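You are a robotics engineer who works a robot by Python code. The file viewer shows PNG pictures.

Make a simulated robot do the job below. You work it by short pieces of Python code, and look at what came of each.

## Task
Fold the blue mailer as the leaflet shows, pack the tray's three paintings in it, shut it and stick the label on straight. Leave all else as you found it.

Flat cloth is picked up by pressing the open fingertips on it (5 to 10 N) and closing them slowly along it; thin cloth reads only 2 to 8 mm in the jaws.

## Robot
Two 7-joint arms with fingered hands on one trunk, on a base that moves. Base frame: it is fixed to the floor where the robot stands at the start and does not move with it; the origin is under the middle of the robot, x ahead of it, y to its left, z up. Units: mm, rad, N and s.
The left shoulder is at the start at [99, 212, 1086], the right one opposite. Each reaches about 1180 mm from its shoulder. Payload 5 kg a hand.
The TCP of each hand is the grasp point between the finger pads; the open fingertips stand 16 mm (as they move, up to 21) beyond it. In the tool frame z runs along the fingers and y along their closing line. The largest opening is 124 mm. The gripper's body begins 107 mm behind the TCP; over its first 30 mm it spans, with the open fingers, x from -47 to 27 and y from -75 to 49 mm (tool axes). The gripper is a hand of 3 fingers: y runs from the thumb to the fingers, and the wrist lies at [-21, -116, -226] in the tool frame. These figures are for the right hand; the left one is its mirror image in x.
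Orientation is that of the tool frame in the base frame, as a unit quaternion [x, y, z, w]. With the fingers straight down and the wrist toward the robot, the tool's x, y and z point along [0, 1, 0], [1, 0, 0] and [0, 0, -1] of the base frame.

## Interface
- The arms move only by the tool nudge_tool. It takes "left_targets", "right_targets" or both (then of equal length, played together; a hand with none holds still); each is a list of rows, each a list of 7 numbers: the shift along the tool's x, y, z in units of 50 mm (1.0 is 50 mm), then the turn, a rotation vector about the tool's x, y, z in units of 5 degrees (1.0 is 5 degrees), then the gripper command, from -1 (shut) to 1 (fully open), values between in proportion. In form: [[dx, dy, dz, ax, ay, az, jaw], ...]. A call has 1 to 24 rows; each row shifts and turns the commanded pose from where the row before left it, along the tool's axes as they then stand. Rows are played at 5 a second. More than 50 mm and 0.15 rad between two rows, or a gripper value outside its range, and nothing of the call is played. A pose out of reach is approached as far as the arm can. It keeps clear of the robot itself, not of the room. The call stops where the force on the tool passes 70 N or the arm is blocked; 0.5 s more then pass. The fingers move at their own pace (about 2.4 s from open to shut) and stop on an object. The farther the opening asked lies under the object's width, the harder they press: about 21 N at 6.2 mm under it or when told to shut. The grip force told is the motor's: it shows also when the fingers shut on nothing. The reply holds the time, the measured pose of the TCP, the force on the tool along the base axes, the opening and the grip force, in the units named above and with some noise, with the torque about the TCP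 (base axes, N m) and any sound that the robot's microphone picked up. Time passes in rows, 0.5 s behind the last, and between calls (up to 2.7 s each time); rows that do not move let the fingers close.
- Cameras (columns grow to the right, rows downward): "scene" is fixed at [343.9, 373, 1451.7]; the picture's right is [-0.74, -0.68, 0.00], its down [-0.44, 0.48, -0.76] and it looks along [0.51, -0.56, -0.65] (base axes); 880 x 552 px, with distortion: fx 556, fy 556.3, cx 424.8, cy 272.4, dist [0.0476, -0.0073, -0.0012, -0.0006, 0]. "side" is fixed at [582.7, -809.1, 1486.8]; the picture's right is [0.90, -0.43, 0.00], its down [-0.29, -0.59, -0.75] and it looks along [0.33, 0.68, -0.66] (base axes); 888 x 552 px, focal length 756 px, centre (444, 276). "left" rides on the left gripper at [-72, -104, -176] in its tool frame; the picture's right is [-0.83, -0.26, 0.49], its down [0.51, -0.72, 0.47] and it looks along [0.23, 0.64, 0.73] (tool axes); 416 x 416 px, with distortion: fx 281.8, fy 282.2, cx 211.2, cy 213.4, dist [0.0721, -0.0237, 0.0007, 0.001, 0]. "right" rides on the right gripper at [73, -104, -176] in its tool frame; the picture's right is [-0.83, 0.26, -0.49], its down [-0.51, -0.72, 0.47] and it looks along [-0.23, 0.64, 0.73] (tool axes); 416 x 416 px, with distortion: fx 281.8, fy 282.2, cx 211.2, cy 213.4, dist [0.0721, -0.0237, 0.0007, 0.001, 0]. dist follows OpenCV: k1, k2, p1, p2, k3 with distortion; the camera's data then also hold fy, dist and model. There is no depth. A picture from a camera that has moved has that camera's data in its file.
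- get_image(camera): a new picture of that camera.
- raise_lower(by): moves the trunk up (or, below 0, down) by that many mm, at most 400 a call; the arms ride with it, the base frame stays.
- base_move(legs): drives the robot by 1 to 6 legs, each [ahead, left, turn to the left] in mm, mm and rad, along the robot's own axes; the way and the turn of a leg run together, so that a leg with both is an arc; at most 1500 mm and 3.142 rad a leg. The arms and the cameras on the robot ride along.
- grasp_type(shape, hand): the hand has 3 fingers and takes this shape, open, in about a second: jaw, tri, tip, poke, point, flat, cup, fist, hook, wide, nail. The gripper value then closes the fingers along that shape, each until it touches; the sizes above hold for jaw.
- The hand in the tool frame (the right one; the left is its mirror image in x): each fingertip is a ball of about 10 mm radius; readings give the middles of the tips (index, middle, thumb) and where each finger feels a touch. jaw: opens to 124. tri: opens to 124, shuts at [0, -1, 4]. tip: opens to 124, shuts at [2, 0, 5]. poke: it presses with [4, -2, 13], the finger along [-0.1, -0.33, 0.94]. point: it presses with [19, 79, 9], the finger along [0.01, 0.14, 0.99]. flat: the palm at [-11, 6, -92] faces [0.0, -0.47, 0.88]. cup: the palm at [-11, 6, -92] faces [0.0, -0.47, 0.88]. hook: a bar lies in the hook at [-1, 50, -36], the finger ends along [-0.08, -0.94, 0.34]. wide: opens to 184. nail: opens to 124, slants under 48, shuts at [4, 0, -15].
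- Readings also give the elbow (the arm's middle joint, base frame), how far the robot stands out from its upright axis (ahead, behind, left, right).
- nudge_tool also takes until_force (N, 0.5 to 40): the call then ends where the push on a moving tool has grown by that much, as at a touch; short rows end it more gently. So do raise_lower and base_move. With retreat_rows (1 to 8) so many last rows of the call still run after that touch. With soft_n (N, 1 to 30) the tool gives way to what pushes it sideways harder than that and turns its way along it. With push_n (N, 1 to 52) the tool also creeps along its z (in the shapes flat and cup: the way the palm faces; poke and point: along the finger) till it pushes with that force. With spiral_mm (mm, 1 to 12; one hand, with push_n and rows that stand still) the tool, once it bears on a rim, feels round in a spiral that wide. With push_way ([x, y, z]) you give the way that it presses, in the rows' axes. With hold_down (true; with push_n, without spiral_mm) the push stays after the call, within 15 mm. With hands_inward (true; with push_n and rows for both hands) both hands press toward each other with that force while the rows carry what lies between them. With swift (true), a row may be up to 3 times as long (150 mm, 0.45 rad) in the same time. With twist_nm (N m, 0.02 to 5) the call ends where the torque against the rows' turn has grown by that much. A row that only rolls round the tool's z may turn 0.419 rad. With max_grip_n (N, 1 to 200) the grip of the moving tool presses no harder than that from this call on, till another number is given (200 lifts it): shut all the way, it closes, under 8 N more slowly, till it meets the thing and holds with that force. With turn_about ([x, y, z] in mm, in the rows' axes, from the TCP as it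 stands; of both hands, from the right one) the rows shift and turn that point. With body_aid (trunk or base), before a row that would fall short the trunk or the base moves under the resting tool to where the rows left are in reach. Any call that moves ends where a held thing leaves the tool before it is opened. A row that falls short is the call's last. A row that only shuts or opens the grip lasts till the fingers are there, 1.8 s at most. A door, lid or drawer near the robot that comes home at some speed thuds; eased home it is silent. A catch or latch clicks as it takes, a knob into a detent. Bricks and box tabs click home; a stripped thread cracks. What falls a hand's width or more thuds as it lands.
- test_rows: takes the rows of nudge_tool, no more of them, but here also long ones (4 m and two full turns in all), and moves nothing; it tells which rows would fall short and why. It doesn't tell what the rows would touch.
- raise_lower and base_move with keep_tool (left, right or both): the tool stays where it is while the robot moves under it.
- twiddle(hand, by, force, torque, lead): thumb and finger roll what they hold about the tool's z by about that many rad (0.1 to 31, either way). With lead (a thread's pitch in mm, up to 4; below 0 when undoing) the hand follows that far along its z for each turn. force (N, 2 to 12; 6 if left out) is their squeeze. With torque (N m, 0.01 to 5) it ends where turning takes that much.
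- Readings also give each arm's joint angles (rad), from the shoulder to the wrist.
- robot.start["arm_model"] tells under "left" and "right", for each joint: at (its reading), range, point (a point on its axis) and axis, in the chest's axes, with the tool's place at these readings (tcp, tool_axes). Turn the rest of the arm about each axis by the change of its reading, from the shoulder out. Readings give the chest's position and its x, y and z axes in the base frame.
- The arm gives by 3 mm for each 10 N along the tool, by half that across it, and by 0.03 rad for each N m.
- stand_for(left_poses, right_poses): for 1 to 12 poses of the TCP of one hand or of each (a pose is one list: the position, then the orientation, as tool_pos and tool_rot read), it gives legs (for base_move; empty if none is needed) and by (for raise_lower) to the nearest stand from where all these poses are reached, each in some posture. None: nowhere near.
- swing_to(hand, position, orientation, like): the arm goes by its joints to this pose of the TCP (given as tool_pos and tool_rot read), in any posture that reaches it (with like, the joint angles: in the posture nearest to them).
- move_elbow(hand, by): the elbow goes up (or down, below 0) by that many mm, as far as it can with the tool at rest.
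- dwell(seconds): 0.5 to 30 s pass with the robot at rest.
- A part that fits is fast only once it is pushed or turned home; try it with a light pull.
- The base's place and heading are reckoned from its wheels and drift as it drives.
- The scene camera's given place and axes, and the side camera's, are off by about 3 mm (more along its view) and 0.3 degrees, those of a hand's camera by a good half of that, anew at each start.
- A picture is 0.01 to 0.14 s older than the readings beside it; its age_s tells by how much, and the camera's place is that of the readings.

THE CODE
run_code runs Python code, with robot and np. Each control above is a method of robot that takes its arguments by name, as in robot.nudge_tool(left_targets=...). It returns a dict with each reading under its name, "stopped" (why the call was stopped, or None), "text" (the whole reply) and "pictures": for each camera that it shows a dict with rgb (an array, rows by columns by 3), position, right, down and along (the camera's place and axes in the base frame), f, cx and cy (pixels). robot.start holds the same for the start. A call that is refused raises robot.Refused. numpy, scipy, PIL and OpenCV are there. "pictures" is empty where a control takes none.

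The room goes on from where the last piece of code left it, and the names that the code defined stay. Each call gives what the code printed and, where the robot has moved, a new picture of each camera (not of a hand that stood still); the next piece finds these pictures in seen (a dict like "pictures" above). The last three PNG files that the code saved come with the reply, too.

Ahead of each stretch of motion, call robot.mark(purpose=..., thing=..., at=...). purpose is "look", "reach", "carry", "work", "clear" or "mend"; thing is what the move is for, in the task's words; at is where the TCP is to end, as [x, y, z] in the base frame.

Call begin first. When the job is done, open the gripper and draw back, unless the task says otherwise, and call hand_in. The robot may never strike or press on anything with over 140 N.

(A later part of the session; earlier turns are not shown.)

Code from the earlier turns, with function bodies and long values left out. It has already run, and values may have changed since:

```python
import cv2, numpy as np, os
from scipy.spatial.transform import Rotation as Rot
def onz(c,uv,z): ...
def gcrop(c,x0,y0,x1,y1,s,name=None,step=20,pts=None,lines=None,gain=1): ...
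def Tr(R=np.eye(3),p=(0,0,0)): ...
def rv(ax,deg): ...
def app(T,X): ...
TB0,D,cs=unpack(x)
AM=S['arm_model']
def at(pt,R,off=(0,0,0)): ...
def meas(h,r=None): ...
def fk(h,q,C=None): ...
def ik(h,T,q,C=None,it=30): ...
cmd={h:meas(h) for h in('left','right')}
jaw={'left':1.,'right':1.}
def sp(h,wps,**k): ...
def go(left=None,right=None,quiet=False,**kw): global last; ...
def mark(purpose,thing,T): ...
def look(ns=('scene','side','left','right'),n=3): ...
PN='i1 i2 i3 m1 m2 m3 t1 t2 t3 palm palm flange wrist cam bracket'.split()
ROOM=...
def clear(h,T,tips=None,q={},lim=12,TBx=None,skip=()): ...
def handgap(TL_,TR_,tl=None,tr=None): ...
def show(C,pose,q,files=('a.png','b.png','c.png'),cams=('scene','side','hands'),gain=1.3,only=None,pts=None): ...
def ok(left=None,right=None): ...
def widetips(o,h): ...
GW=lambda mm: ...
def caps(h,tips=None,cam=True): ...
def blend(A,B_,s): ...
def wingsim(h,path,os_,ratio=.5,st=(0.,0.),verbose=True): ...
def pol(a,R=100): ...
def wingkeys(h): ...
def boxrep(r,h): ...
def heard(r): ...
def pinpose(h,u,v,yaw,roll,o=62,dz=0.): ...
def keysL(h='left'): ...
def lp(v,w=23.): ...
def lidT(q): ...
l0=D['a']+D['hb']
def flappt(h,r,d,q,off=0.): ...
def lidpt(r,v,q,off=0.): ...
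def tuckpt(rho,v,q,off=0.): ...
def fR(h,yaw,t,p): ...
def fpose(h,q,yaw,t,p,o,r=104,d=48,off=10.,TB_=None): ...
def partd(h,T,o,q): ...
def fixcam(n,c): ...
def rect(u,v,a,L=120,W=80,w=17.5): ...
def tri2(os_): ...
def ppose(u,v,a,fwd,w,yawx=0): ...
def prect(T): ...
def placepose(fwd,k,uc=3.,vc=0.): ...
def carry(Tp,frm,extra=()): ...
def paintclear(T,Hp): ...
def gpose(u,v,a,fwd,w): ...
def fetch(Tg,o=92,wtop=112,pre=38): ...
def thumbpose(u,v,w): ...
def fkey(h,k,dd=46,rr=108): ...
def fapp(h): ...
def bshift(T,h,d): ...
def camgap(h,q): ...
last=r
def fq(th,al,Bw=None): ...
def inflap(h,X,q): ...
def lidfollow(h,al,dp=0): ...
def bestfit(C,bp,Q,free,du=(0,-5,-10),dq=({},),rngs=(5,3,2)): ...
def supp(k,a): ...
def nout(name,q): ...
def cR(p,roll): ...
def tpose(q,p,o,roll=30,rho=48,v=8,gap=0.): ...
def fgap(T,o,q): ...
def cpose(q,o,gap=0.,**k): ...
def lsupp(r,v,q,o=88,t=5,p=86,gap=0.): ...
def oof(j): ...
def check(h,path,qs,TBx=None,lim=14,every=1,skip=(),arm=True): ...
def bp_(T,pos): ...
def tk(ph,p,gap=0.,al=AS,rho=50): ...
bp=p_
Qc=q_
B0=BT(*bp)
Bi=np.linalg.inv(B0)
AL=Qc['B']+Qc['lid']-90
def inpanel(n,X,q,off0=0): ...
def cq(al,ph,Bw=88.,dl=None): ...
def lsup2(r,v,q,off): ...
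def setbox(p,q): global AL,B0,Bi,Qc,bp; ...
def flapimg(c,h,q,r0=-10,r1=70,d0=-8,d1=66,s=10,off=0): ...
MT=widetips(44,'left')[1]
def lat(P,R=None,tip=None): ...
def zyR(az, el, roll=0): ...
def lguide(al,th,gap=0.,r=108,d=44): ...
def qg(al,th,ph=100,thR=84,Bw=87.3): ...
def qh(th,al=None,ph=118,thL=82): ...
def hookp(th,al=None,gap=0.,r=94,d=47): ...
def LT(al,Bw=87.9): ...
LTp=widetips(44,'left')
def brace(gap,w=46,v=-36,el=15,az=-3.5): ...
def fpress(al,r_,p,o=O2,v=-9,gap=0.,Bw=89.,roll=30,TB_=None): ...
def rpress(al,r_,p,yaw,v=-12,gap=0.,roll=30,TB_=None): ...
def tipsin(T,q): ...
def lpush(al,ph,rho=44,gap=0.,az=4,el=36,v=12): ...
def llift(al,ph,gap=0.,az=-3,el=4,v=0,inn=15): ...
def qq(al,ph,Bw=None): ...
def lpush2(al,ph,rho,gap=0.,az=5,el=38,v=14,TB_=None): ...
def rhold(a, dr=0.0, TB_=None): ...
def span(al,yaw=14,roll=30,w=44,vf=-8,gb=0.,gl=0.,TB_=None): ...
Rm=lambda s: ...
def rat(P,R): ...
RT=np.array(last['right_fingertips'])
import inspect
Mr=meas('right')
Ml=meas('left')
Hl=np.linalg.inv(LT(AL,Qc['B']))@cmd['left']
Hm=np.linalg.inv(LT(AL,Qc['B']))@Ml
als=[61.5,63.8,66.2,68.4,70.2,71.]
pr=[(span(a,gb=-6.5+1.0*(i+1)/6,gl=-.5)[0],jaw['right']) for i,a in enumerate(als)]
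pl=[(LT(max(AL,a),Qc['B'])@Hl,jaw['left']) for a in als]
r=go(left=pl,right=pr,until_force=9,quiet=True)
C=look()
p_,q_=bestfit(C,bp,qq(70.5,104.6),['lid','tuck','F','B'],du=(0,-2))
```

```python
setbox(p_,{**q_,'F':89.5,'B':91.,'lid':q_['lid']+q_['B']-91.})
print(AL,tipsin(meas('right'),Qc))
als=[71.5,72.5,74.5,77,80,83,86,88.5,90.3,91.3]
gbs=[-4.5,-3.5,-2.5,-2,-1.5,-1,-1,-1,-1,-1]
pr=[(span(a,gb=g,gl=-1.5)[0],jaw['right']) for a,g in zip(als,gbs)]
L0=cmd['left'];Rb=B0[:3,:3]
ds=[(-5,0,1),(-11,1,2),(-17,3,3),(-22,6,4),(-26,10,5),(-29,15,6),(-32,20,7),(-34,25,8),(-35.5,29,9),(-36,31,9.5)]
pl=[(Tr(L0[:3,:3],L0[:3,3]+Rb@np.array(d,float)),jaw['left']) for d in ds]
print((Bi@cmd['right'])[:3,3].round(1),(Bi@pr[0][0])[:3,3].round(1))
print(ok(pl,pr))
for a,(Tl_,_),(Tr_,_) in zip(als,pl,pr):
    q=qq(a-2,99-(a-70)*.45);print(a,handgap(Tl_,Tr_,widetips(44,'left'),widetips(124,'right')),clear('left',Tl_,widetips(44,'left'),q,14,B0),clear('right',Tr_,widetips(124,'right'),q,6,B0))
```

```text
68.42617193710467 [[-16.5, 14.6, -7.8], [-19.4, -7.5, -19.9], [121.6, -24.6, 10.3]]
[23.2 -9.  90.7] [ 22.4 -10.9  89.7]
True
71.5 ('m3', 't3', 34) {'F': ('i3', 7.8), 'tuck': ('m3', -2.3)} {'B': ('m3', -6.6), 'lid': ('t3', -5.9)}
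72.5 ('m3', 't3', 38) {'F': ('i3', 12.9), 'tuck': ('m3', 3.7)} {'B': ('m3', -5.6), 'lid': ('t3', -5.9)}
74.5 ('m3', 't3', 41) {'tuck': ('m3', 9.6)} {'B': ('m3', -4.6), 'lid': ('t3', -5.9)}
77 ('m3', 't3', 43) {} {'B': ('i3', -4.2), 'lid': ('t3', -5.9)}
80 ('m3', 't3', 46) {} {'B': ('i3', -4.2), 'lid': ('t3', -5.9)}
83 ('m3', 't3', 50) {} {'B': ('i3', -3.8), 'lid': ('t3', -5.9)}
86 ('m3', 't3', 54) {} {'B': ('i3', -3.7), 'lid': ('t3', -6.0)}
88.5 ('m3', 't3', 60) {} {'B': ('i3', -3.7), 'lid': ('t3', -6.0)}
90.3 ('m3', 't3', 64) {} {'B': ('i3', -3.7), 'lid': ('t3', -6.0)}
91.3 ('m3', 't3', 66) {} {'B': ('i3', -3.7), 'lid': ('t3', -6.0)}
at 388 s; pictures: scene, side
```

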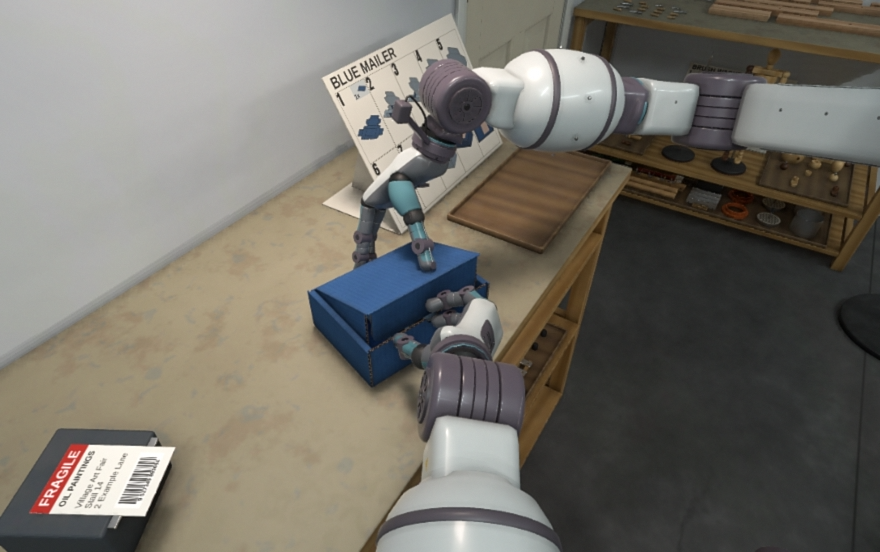

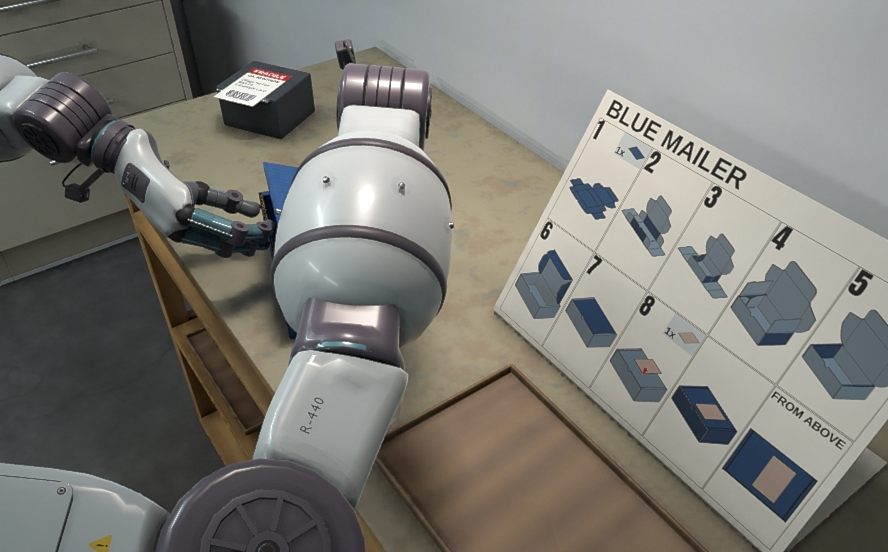

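```python
mark('work','lid of the mailer, press it shut',pr[-1][0])
r=go(left=pl,right=pr,until_force=12,quiet=True)
for h in('left','right'): boxrep(r,h)
print(heard(r))
print(tipsin(meas('right'),qq(90,90)))
C=look();p_,q_=bestfit(C,bp,qq(88,91),['lid','F','B'],du=(0,-3),dq=({},{'lid':-4}))
show(C,p_,q_)
```

```text
391.1 left None open 45.4 0.0 F [-0.6 -0.1 -0.3] Tq [ 0.02 -0.03  0.04] tcp [-127.6   63.5   88.4]
   tips [[-124.2, 31.3, 79.9], [-112.8, 33.3, 100.4], [-127.2, 95.7, 86.3]] touch []
391.1 right None open 114.3 0.1 F [-1.1 -0.2  2.2] Tq [-0.06  0.16 -0.02] tcp [ 18.2 -14.9  69.1]
   tips [[84.2, 10.7, 56.7], [87.9, -8.6, 44.7], [-49.1, -30.6, 80.2]] touch [None, None, [-54.8, -33.7, 70.3]]
EXTRA ["left joints allow a turn about the tool's z of: [3.665, -1.571]", "right joints allow a turn about the tool's z of: [2.094, -3.84]"]
None
[[-10.1, 11.6, -13.2], [-12.6, -9.4, -27.2], [126.2, -31.1, 9.3]]
pose [ -5.3  -19.71 -18.56] {'lid': (81.2, 74), 'F': (89.2, 88), 'B': (91.7, 67)} n 438 med 0.24 [438, 430, 419, 413]
at 398 s; pictures: scene, right, left, side, a.png, b.png, c.png
```

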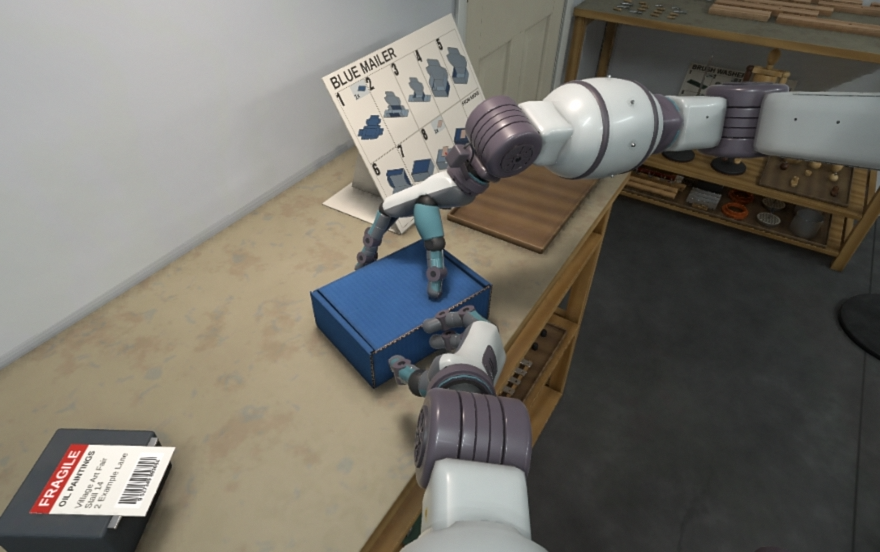

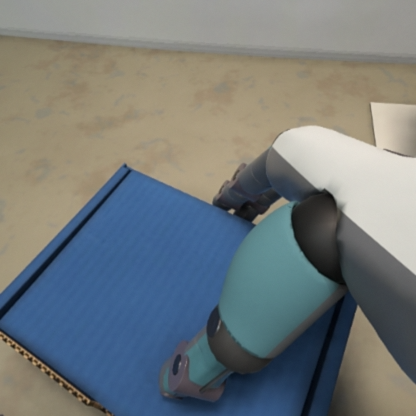

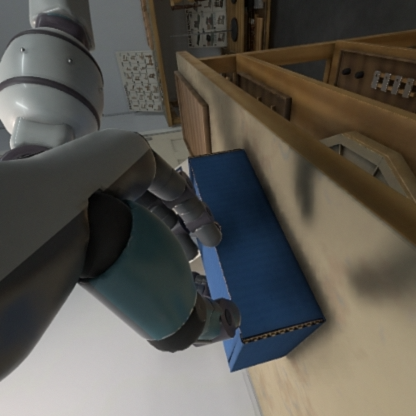

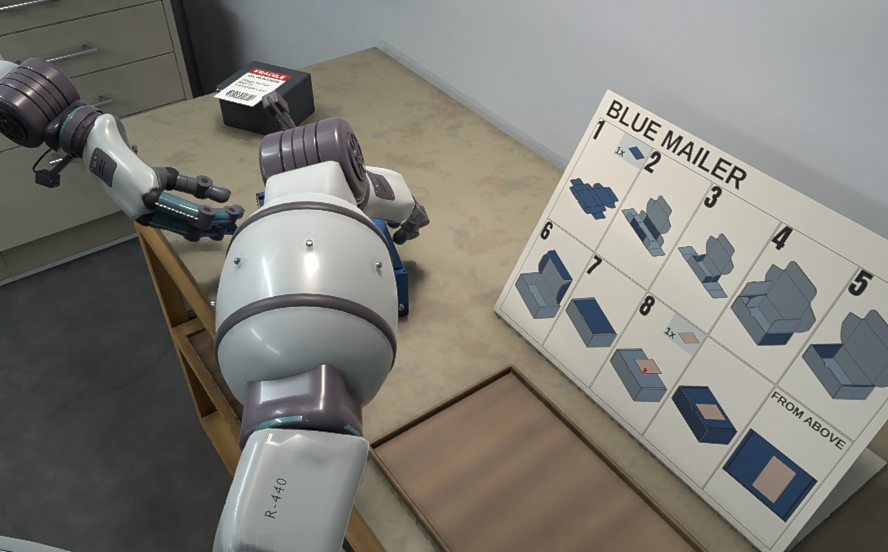

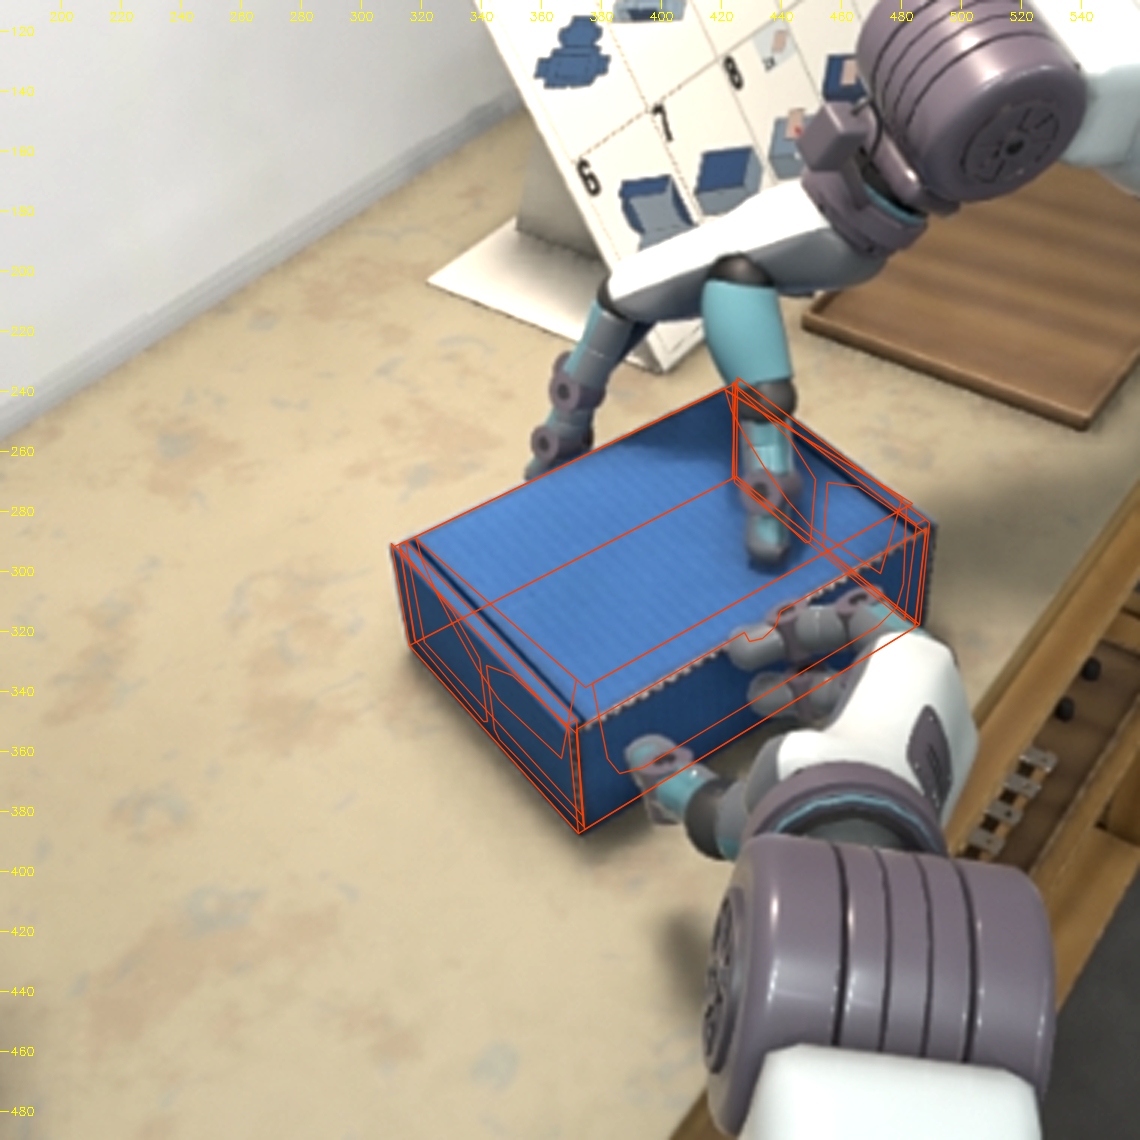

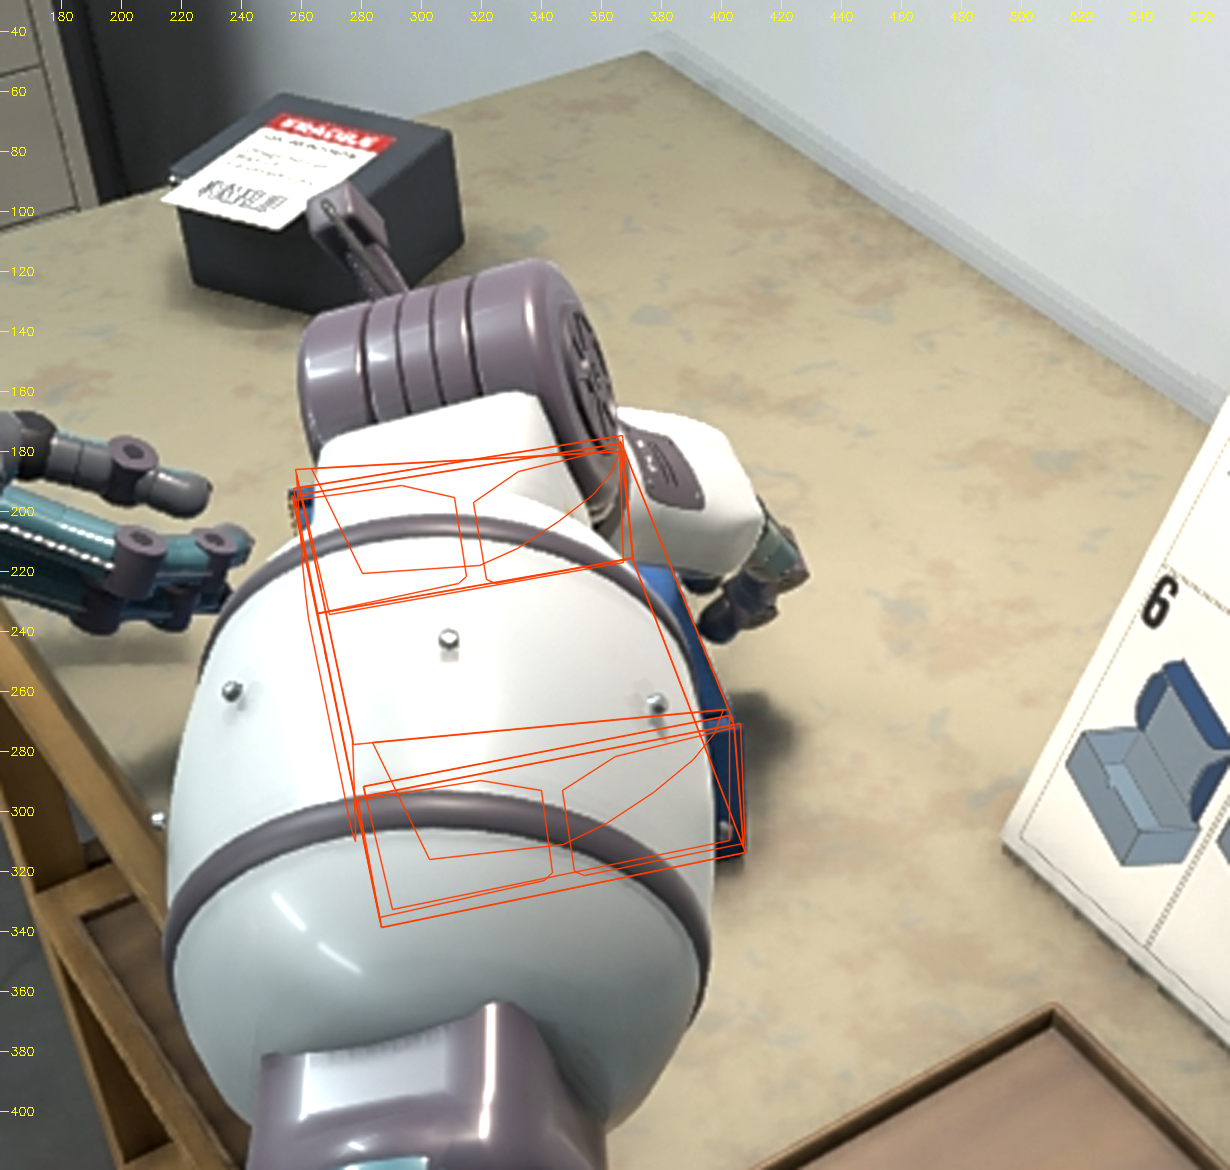

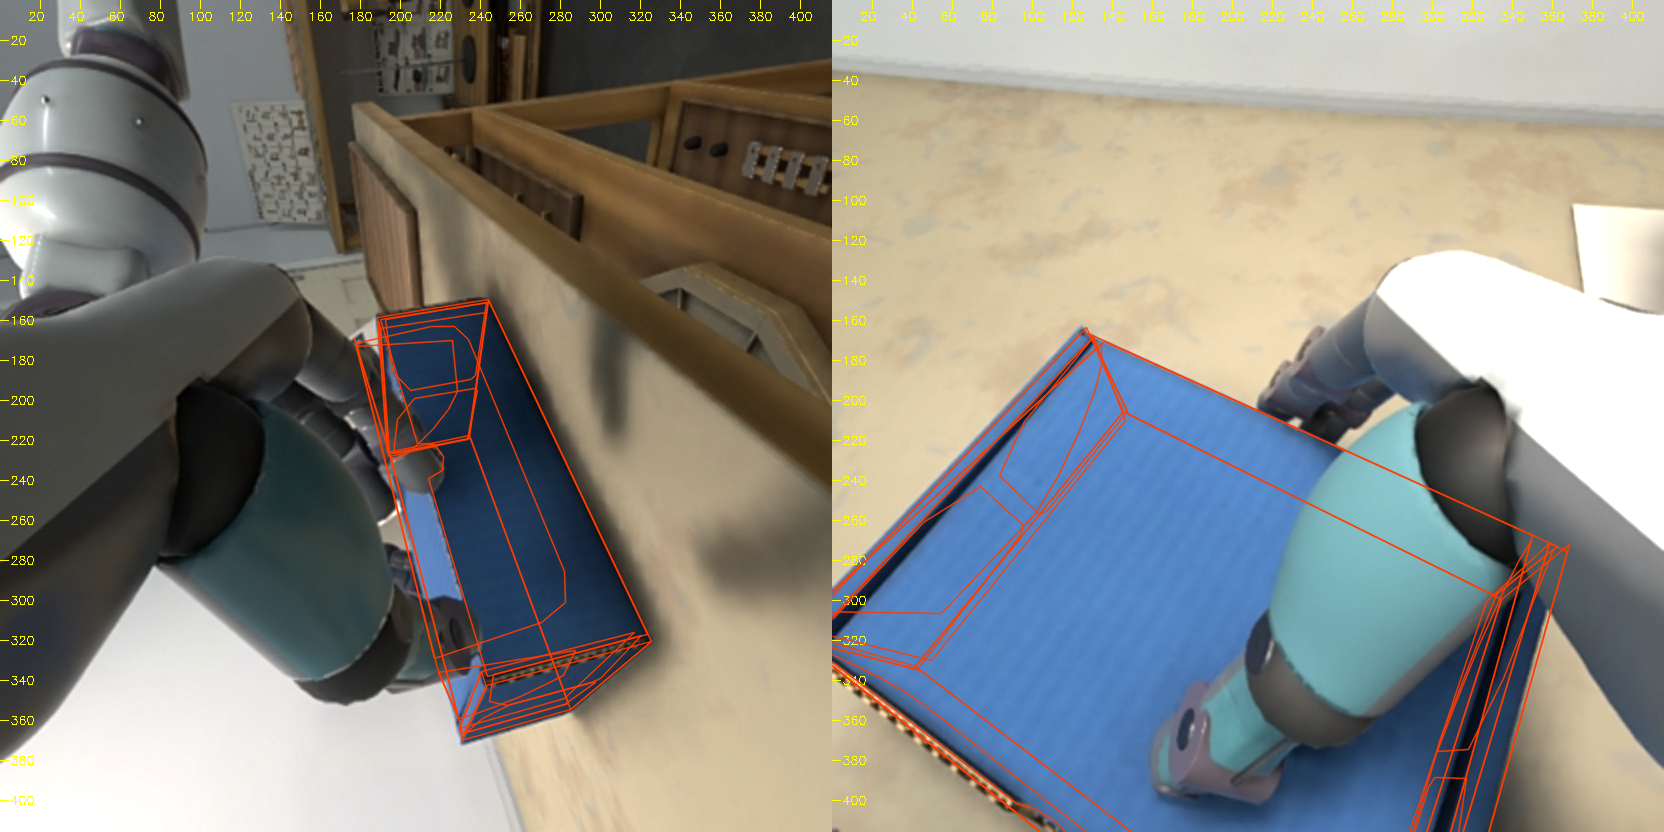

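```python
p_,q_=bestfit(C,p_,qq(90.3,90,90.5),['F','B'],du=(0,))
setbox(p_,{**q_,'lid':180.3-q_['B']});print(bp,AL)
print({k:(v[0][:3,3].round(),v[1].round().tolist()) for k,v in ROOM.items()})
C8=look(('side','scene'),8)
gcrop(C8['side'],590,285,850,535,5,'a.png')
gcrop(C8['side'],200,50,330,145,9,'b.png',step=10)
gcrop(C8['scene'],0,415,190,552,6,'c.png',step=10)
```

```text
pose [ -5.3  -19.73 -18.55] {'F': (89.3, 84), 'B': (92.0, 65)} n 407 med 0.24 [407]
[ -5.29594267 -19.7309394  -18.54654317] 90.30000000000001
{'table': (array([-162., -680.,    0.]), [[0.0, 0.0, 0.0], [572.0, 0.0, 0.0], [572.0, 1220.0, 0.0], [0.0, 1220.0, 0.0]]), 'leaflet': (array([ 124., -205.,    4.]), [[0.0, 0.0, 0.0], [303.0, 0.0, 0.0], [303.0, 423.0, 0.0], [0.0, 423.0, 0.0]]), 'tray': (array([-120., -294.,   12.]), [[0.0, 0.0, 0.0], [200.0, 0.0, 0.0], [200.0, 380.0, 0.0], [0.0, 380.0, 0.0]]), 'paint': (array([-100., -326.,   18.]), [[0.0, 0.0, 0.0], [170.0, 0.0, 0.0], [170.0, 330.0, 0.0], [0.0, 330.0, 0.0]]), 'disp': (array([ 90., 326.,  76.]), [[0.0, 0.0, 0.0], [109.0, 0.0, 0.0], [109.0, 116.0, 0.0], [0.0, 116.0, 0.0]]), 'dispside': (array([ 90., 326.,   0.]), [[0.0, 0.0, 0.0], [109.0, 0.0, 0.0], [109.0, 76.0, 0.0], [0.0, 76.0, 0.0]]), 'dispfront': (array([ 90., 326.,   0.]), [[0.0, 0.0, 0.0], [118.0, 0.0, 0.0], [118.0, 76.0, 0.0], [0.0, 76.0, 0.0]]), 'label': (array([ 51., 328.,  76.]), [[0.0, 0.0, 0.0], [116.0, 0.0, 0.0], [116.0, 77.0, 0.0], [0.0, 77.0, 0.0]]), 'wall': (array([ 410., -700.,    0.]), [[0.0, 0.0, 0.0], [1400.0, 0.0, 0.0], [1400.0, 900.0, 0.0], [0.0, 900.0, 0.0]])}
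at 409 s; pictures: a.png, b.png, c.png
```

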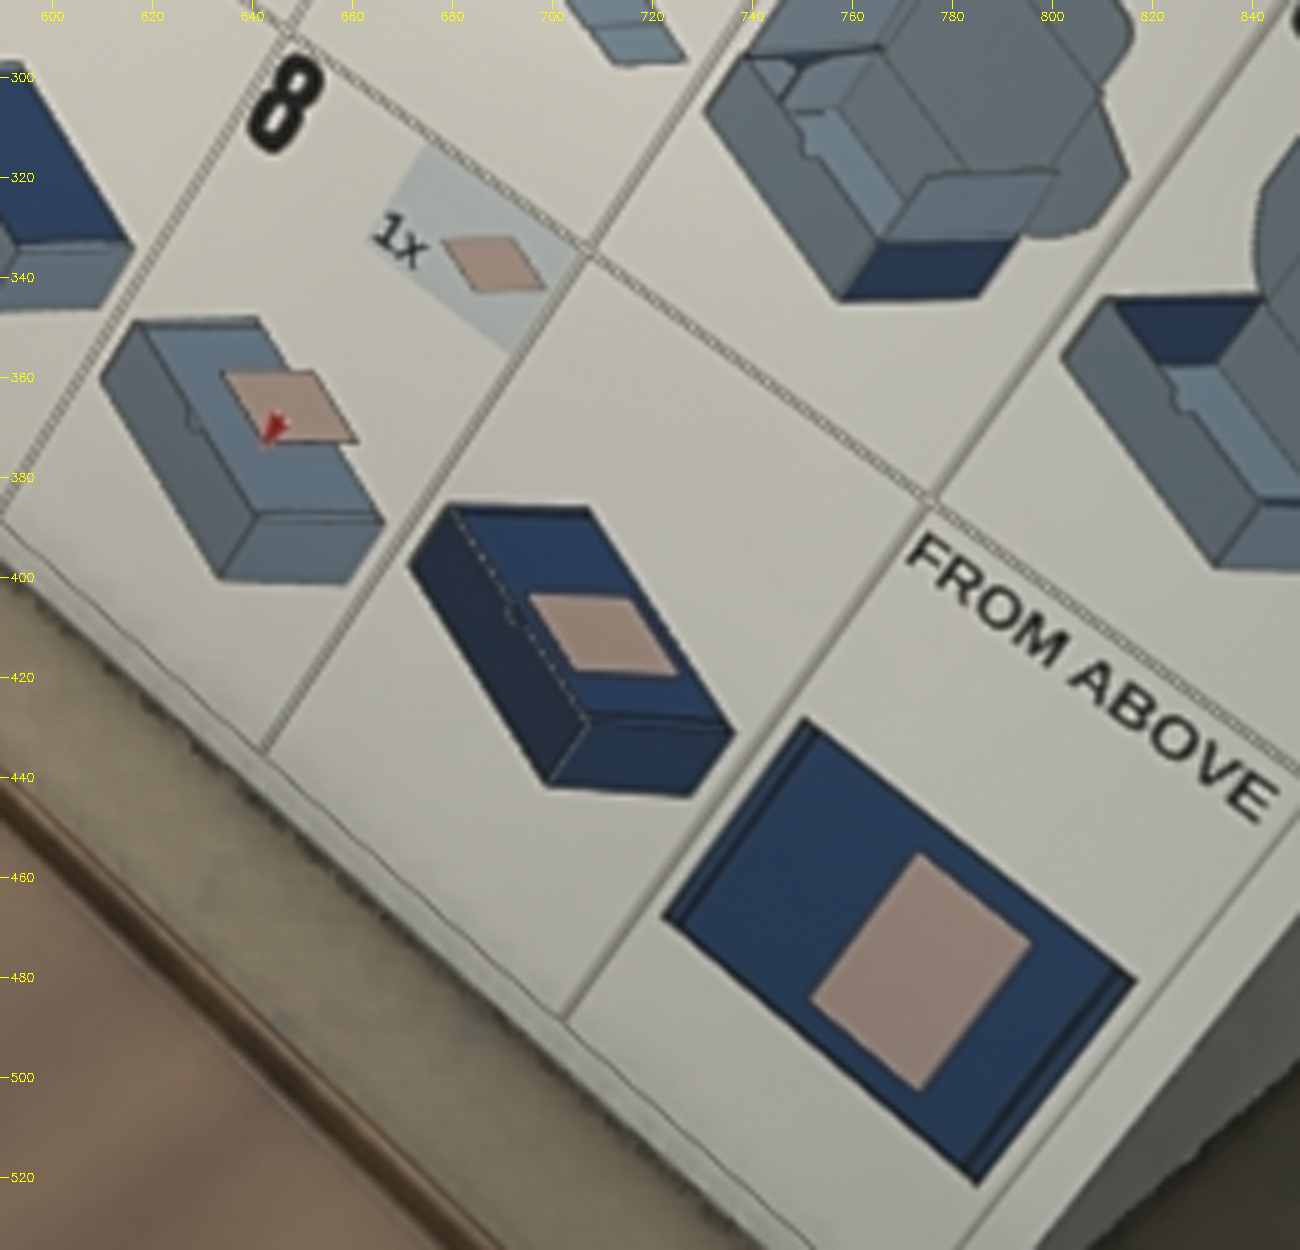

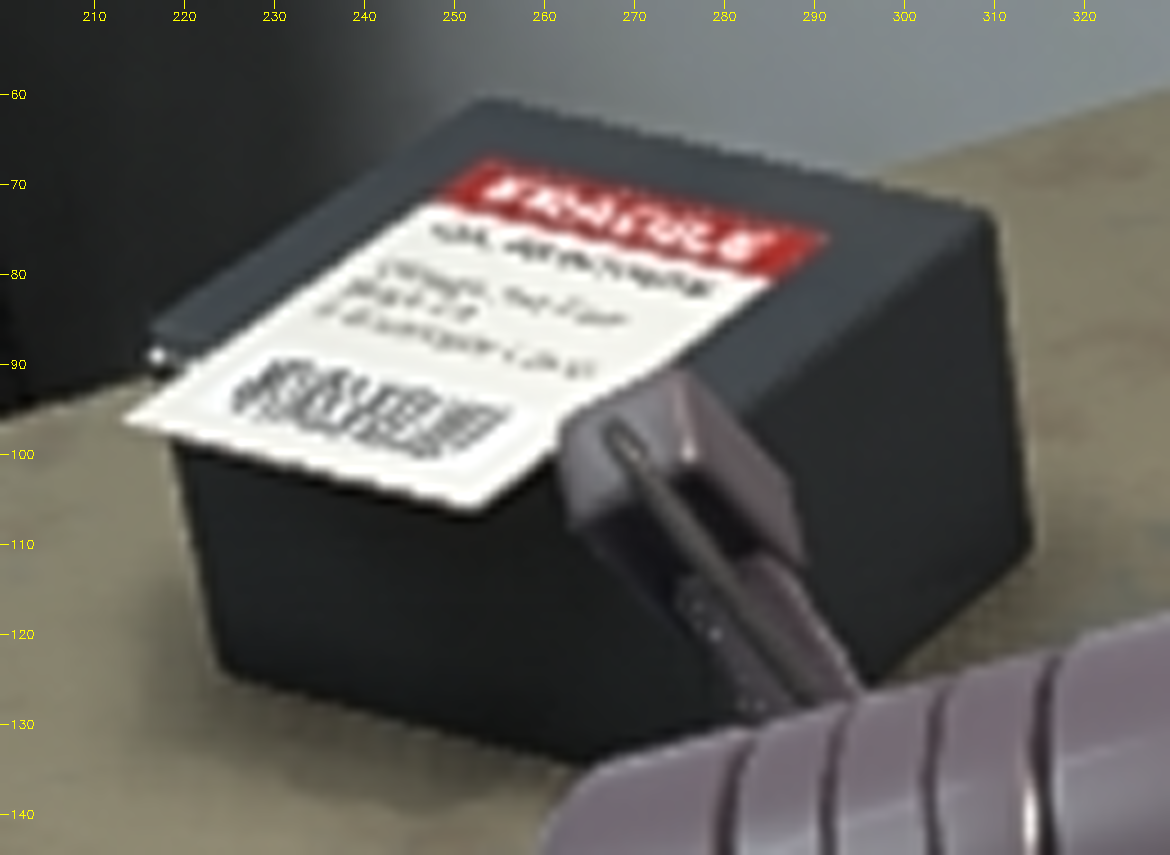

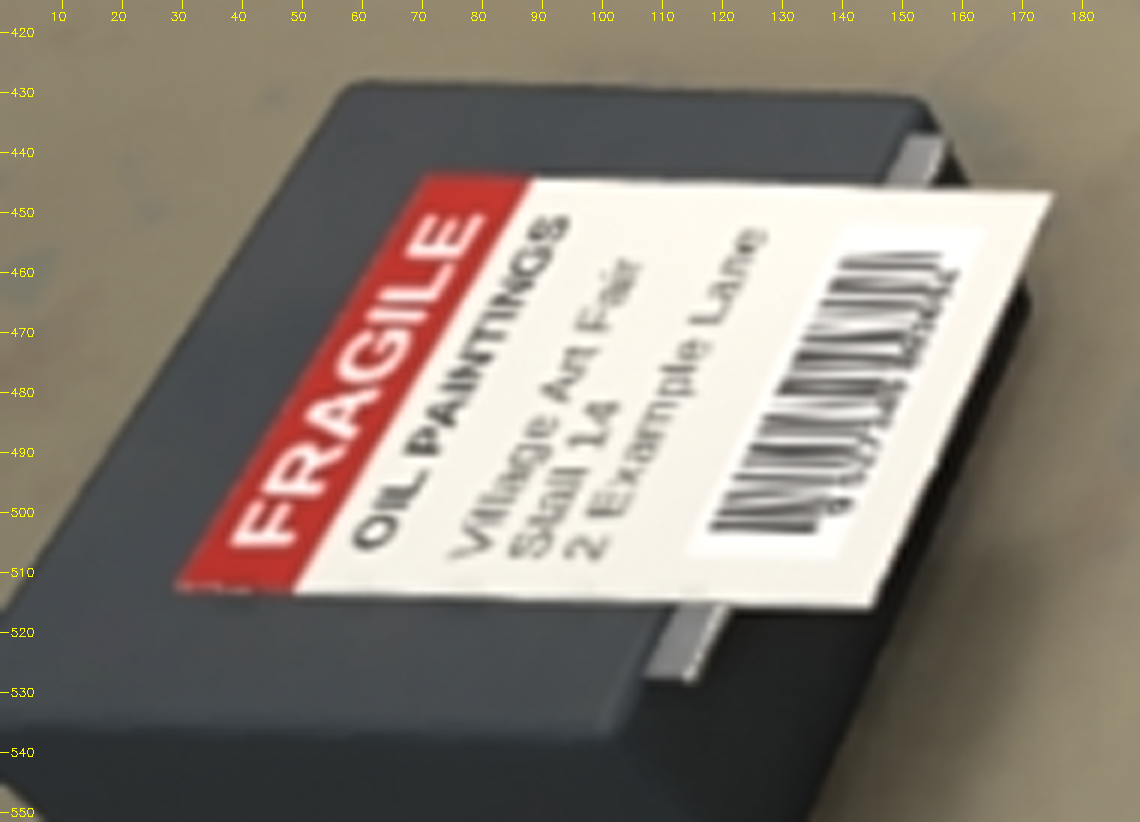

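```python
src=np.float32([(805,717),(1138,980),(977,1187),(661,916)]);dst=np.float32([(77.7,109.5),(77.7,-109.5),(-77.7,-109.5),(-77.7,109.5)])
Hh=cv2.getPerspectiveTransform(src,dst)
Lc=cv2.perspectiveTransform(np.float32([[(918,850),(1032,943),(918,1093),(808,998)]]),Hh)[0];print(Lc.round(1),Lc.mean(0))
z6=lambda x,y:((x+.5)/6-.5,(y+.5)/6-.5+415);z9=lambda x,y:((x+.5)/9-.5+200,(y+.5)/9-.5+50)
obs={'fl':((173,592),(483,157)),'fr':((422,174),(830,234)),'nr':((1055,192),(478,511)),'nl':((873,608),(122,420))}
LC={}
for k,(a,b) in obs.items():
    X,e=tri2([(C8['scene'],z6(*a)),(C8['side'],z9(*b))]);LC[k]=X;print(k,X.round(1),e)
print([np.linalg.norm(LC[a]-LC[b]).round(1) for a,b in(('fl','fr'),('nl','nr'),('fl','nl'),('fr','nr'))])
d=(LC['fl']+LC['fr']-LC['nl']-LC['nr'])/2;print(np.degrees(np.arctan2(d[1],d[0])),np.degrees(np.arcsin(d[2]/np.linalg.norm(d))))
e=d/np.linalg.norm(d);n0=(LC['nl']+LC['nr'])/2
for nm,p in dict(bar_r_out=(945,135),bar_r_in=(905,135),bar_l_out=(697,680),bar_l_in=(645,678),top_fr=(925,100),top_fl=(620,735),top_br=(345,85)).items():
    X=onz(C8['scene'],z6(*p),np.mean([v[2] for v in LC.values()])-1);print(nm,X.round(1),((X-n0)@e).round(1))
for nm,p in dict(bot_fr=(1031,305)).items():
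    X=onz(C8['scene'],z6(*p),0);print(nm,X.round(1),((X-n0)@e).round(1))
X=onz(C8['side'],z9(222,670),0);print(X.round(1),((X-n0)@e).round(1))
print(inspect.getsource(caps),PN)
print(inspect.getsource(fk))
print(AM['left'])
```

```text
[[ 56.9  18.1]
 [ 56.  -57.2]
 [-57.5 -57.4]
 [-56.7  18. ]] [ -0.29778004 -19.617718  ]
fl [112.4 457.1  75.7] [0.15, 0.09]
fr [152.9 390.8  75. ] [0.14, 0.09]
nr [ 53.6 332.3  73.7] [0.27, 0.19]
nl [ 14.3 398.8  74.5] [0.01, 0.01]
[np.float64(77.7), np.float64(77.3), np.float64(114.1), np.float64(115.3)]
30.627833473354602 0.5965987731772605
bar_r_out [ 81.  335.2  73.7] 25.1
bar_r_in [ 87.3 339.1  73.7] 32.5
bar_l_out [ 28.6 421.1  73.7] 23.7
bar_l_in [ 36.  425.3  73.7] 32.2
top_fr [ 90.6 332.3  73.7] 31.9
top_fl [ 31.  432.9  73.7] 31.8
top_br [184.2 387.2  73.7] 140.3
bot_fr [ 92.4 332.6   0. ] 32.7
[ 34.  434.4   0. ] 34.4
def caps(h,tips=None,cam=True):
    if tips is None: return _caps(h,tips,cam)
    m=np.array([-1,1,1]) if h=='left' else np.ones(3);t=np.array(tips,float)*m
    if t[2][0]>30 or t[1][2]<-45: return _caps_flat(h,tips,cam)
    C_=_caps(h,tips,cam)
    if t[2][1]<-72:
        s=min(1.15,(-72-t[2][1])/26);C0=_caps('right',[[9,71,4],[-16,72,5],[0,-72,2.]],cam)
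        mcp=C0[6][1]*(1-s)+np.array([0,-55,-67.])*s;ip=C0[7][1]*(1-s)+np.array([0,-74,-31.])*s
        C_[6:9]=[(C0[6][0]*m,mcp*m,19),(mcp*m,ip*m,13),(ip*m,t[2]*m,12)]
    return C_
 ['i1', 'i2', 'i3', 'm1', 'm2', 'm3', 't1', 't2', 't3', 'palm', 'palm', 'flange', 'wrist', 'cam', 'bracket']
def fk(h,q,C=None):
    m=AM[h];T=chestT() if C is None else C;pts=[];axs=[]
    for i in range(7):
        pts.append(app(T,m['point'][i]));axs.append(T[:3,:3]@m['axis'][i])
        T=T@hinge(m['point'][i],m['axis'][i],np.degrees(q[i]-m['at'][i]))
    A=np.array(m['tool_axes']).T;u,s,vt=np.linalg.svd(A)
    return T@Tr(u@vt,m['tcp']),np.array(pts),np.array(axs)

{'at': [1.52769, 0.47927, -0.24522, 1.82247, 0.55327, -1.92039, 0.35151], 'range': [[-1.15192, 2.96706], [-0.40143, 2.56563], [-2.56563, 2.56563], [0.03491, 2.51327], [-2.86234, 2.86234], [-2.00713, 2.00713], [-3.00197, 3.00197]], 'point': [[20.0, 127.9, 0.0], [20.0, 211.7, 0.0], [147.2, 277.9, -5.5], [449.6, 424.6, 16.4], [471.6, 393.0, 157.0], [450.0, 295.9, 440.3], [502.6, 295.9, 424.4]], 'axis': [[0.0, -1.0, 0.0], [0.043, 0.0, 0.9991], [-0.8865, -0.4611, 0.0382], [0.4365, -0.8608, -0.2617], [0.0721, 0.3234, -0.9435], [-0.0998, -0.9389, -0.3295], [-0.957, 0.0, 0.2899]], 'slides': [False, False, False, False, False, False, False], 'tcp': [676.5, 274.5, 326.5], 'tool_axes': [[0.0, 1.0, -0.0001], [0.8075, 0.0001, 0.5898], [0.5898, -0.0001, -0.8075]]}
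at 409 s; pictures: none, as the robot has not moved
```

```python
ROOM.pop('paint',None)
azL=30.6;eL=np.array([np.cos(np.radians(azL)),np.sin(np.radians(azL)),0]);nL=(LC['nl']+LC['nr'])/2;nL[2]=74.3;print(nL)
def pR(az,pitch=0.,roll=0.):
    # thumb above, z along azimuth az, pitched down
    a,p=np.radians([az,pitch]);z=np.array([np.cos(a)*np.cos(p),np.sin(a)*np.cos(p),-np.sin(p)]);x=np.array([np.sin(a),-np.cos(a),0])
    return np.c_[x,np.cross(z,x),z]@rv((0,0,1),roll)
Tg=at(nL+eL*11,pR(azL),(2,0,5));Tpre=at(nL-eL*35,pR(azL),(2,0,5))
for a,b,r in caps('left',widetips(24,'left')): print(a.round(),b.round(),r)
qL=np.array(last['left_joint angles']);print('now',qL.round(2),cmd['left'][:3,3].round(),fk('left',qL)[1][[3,5]].round())
Tm=Tr(blend(cmd['left'],Tpre,.5)[:3,:3],[-85,230,105])
pl=sp('left',[(Tm,GW(34)),(Tpre,GW(24))],step=30,dang=7.5);print(len(pl))
q=check('left',pl,Qc,every=2,lim=25)
q=check('left',[(Tg,GW(24)),(Tg,GW(0))],Qc,lim=25) if False else q
for o in(24,0): 
    q2,e,pts=ik('left',Tg,q);print(clear('left',Tg,widetips(o,'left'),Qc,30,B0),q2.round(2),e,camgap('left',q2),pts[[3,5]].round())
# placing pose
far=np.array([57.,-19.6,72.]);
def Tplace(p,dw=0.,du=0.): return B0@at(far+[du,0,dw],pR(0,p),(2,0,5+103))
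for p in(15,20,25,30):
    T=Tplace(p);q3,e,pts=ik('left',T,q2);print(p,clear('left',T,widetips(0,'left'),Qc,30,B0),clear('left',T,widetips(12,'left'),Qc,30,B0),q3.round(2),round(e,4),camgap('left',q3),pts[[3,5]].round())
print(ok(left=pl))
```

```text
[ 33.91608711 365.51330224  74.3       ]
[-12.  39. -93.] [-10.  44. -42.] 12
[-10.  44. -42.] [ -9.  29. -14.] 12
[ -9.  29. -14.] [-9. 22.  4.] 10.5
[ 16.  45. -99.] [ 16.  55. -43.] 12
[ 16.  55. -43.] [ 16.  35. -13.] 12
[ 16.  35. -13.] [16. 22.  5.] 10.5
[  -0.  -32. -111.] [ -0. -46. -63.] 21
[ -0. -46. -63.] [ -0. -30. -23.] 14
[ -0. -30. -23.] [ -0. -22.   3.] 12
[ 19.  32. -94.] [  19.  -50. -148.] 19
[-10.  32. -94.] [ -10.  -50. -148.] 19
[  21.  -66. -160.] [  21.  -75. -172.] 42
[  21. -116. -226.] [  21. -117. -227.] 72
[ -76. -112. -186.] [ -78. -118. -193.] 21
[ -76. -112. -186.] [  -0.  -75. -170.] 10
now [ 1.2   1.1  -0.96  2.27  0.96 -0.47 -1.03] [-103.   80.   90.] [[-513.  598.  206.]
 [-257.  236.  219.]]
14
l 0 [-128.   76.   91.] o43 {} cam 44.3 {}  [ 1.2  1.1 -1.   2.3  0.9 -0.5 -1. ]
l 2 [-141.  125.   99.] o40 {} cam 43.4 {}  [ 1.3  1.2 -1.   2.3  0.9 -0.7 -1.1]
l 4 [-150.  172.  103.] o36 {} cam 38.2 {}  [ 1.4  1.2 -1.   2.3  0.9 -1.  -1.1]
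l 6 [-155.  216.  104.] o33 {} cam 24.5 {}  [ 1.4  1.2 -1.1  2.3  0.8 -1.2 -1.2]
l 8 [-151.  259.  100.] o30 {} cam 8.4 {}  [ 1.4  1.1 -1.1  2.3  0.6 -1.3 -1.3]
l 10 [-137.  303.   89.] o27 {} cam -2.8 {}  [ 1.5  1.1 -1.2  2.2  0.5 -1.4 -1.4]
l 12 [-117.  341.   76.] o24 {'table': ('m1', 12.0)} cam -7.6 {}  [ 1.5  1.  -1.3  2.1  0.3 -1.5 -1.5]
l 13 [-113.  349.   73.] o24 {'table': ('m1', 7.5)} cam -8.1 {}  [ 1.5  1.  -1.3  2.1  0.3 -1.5 -1.5]
{'table': ('m1', 7.5), 'disp': ('t3', 15.2), 'dispfront': ('m3', 7.7), 'label': ('t3', 8.3)} [ 1.51  1.   -1.27  1.97  0.28 -1.44 -1.58] 2.0727255401443684e-05 1.6 [[-436.  569.  233.]
 [-145.  237.  190.]]
{'table': ('m1', 17.3), 'disp': ('t3', 7.9), 'dispfront': ('m3', 7.7), 'label': ('t3', -3.7)} [ 1.51  1.   -1.27  1.97  0.28 -1.44 -1.58] 2.0727255401443684e-05 1.6 [[-436.  569.  233.]
 [-145.  237.  190.]]
15 {'F': ('m2', -7.0), 'lid': ('m2', -6.2), 'tuck': ('m2', -6.2)} {'F': ('m2', -12.0), 'lid': ('m2', -9.9), 'tuck': ('m2', -9.9)} [ 1.64  0.66 -1.35  2.2   0.64 -1.44 -2.  ] 0.0 24.7 [[-318.  451.  215.]
 [-241.   18.  271.]]
20 {'F': ('m2', 3.5), 'lid': ('m2', 4.8), 'tuck': ('m2', 4.8)} {'F': ('m2', -0.7), 'lid': ('m2', 0.2), 'tuck': ('m2', 0.2)} [ 1.67  0.64 -1.31  2.17  0.77 -1.5  -2.04] 0.0 23.7 [[-306.  442.  225.]
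 [-223.   12.  296.]]
25 {'F': ('m2', 15.1), 'lid': ('m2', 16.1), 'tuck': ('m2', 16.1)} {'F': ('m2', 10.4), 'lid': ('m2', 11.6), 'tuck': ('m2', 11.6)} [ 1.7   0.61 -1.28  2.13  0.89 -1.55 -2.07] 0.0 22.8 [[-295.  431.  235.]
 [-204.    6.  319.]]
30 {'F': ('m2', 26.7), 'lid': ('m2', 27.6), 'tuck': ('m2', 27.6)} {'F': ('m2', 22.1), 'lid': ('m2', 23.0), 'tuck': ('m2', 23.0)} [ 1.73  0.58 -1.26  2.07  1.   -1.61 -2.1 ] 0.0 22.0 [[-284.  419.  245.]
 [-183.   -1.  340.]]
True
at 412 s; pictures: scene, side
```

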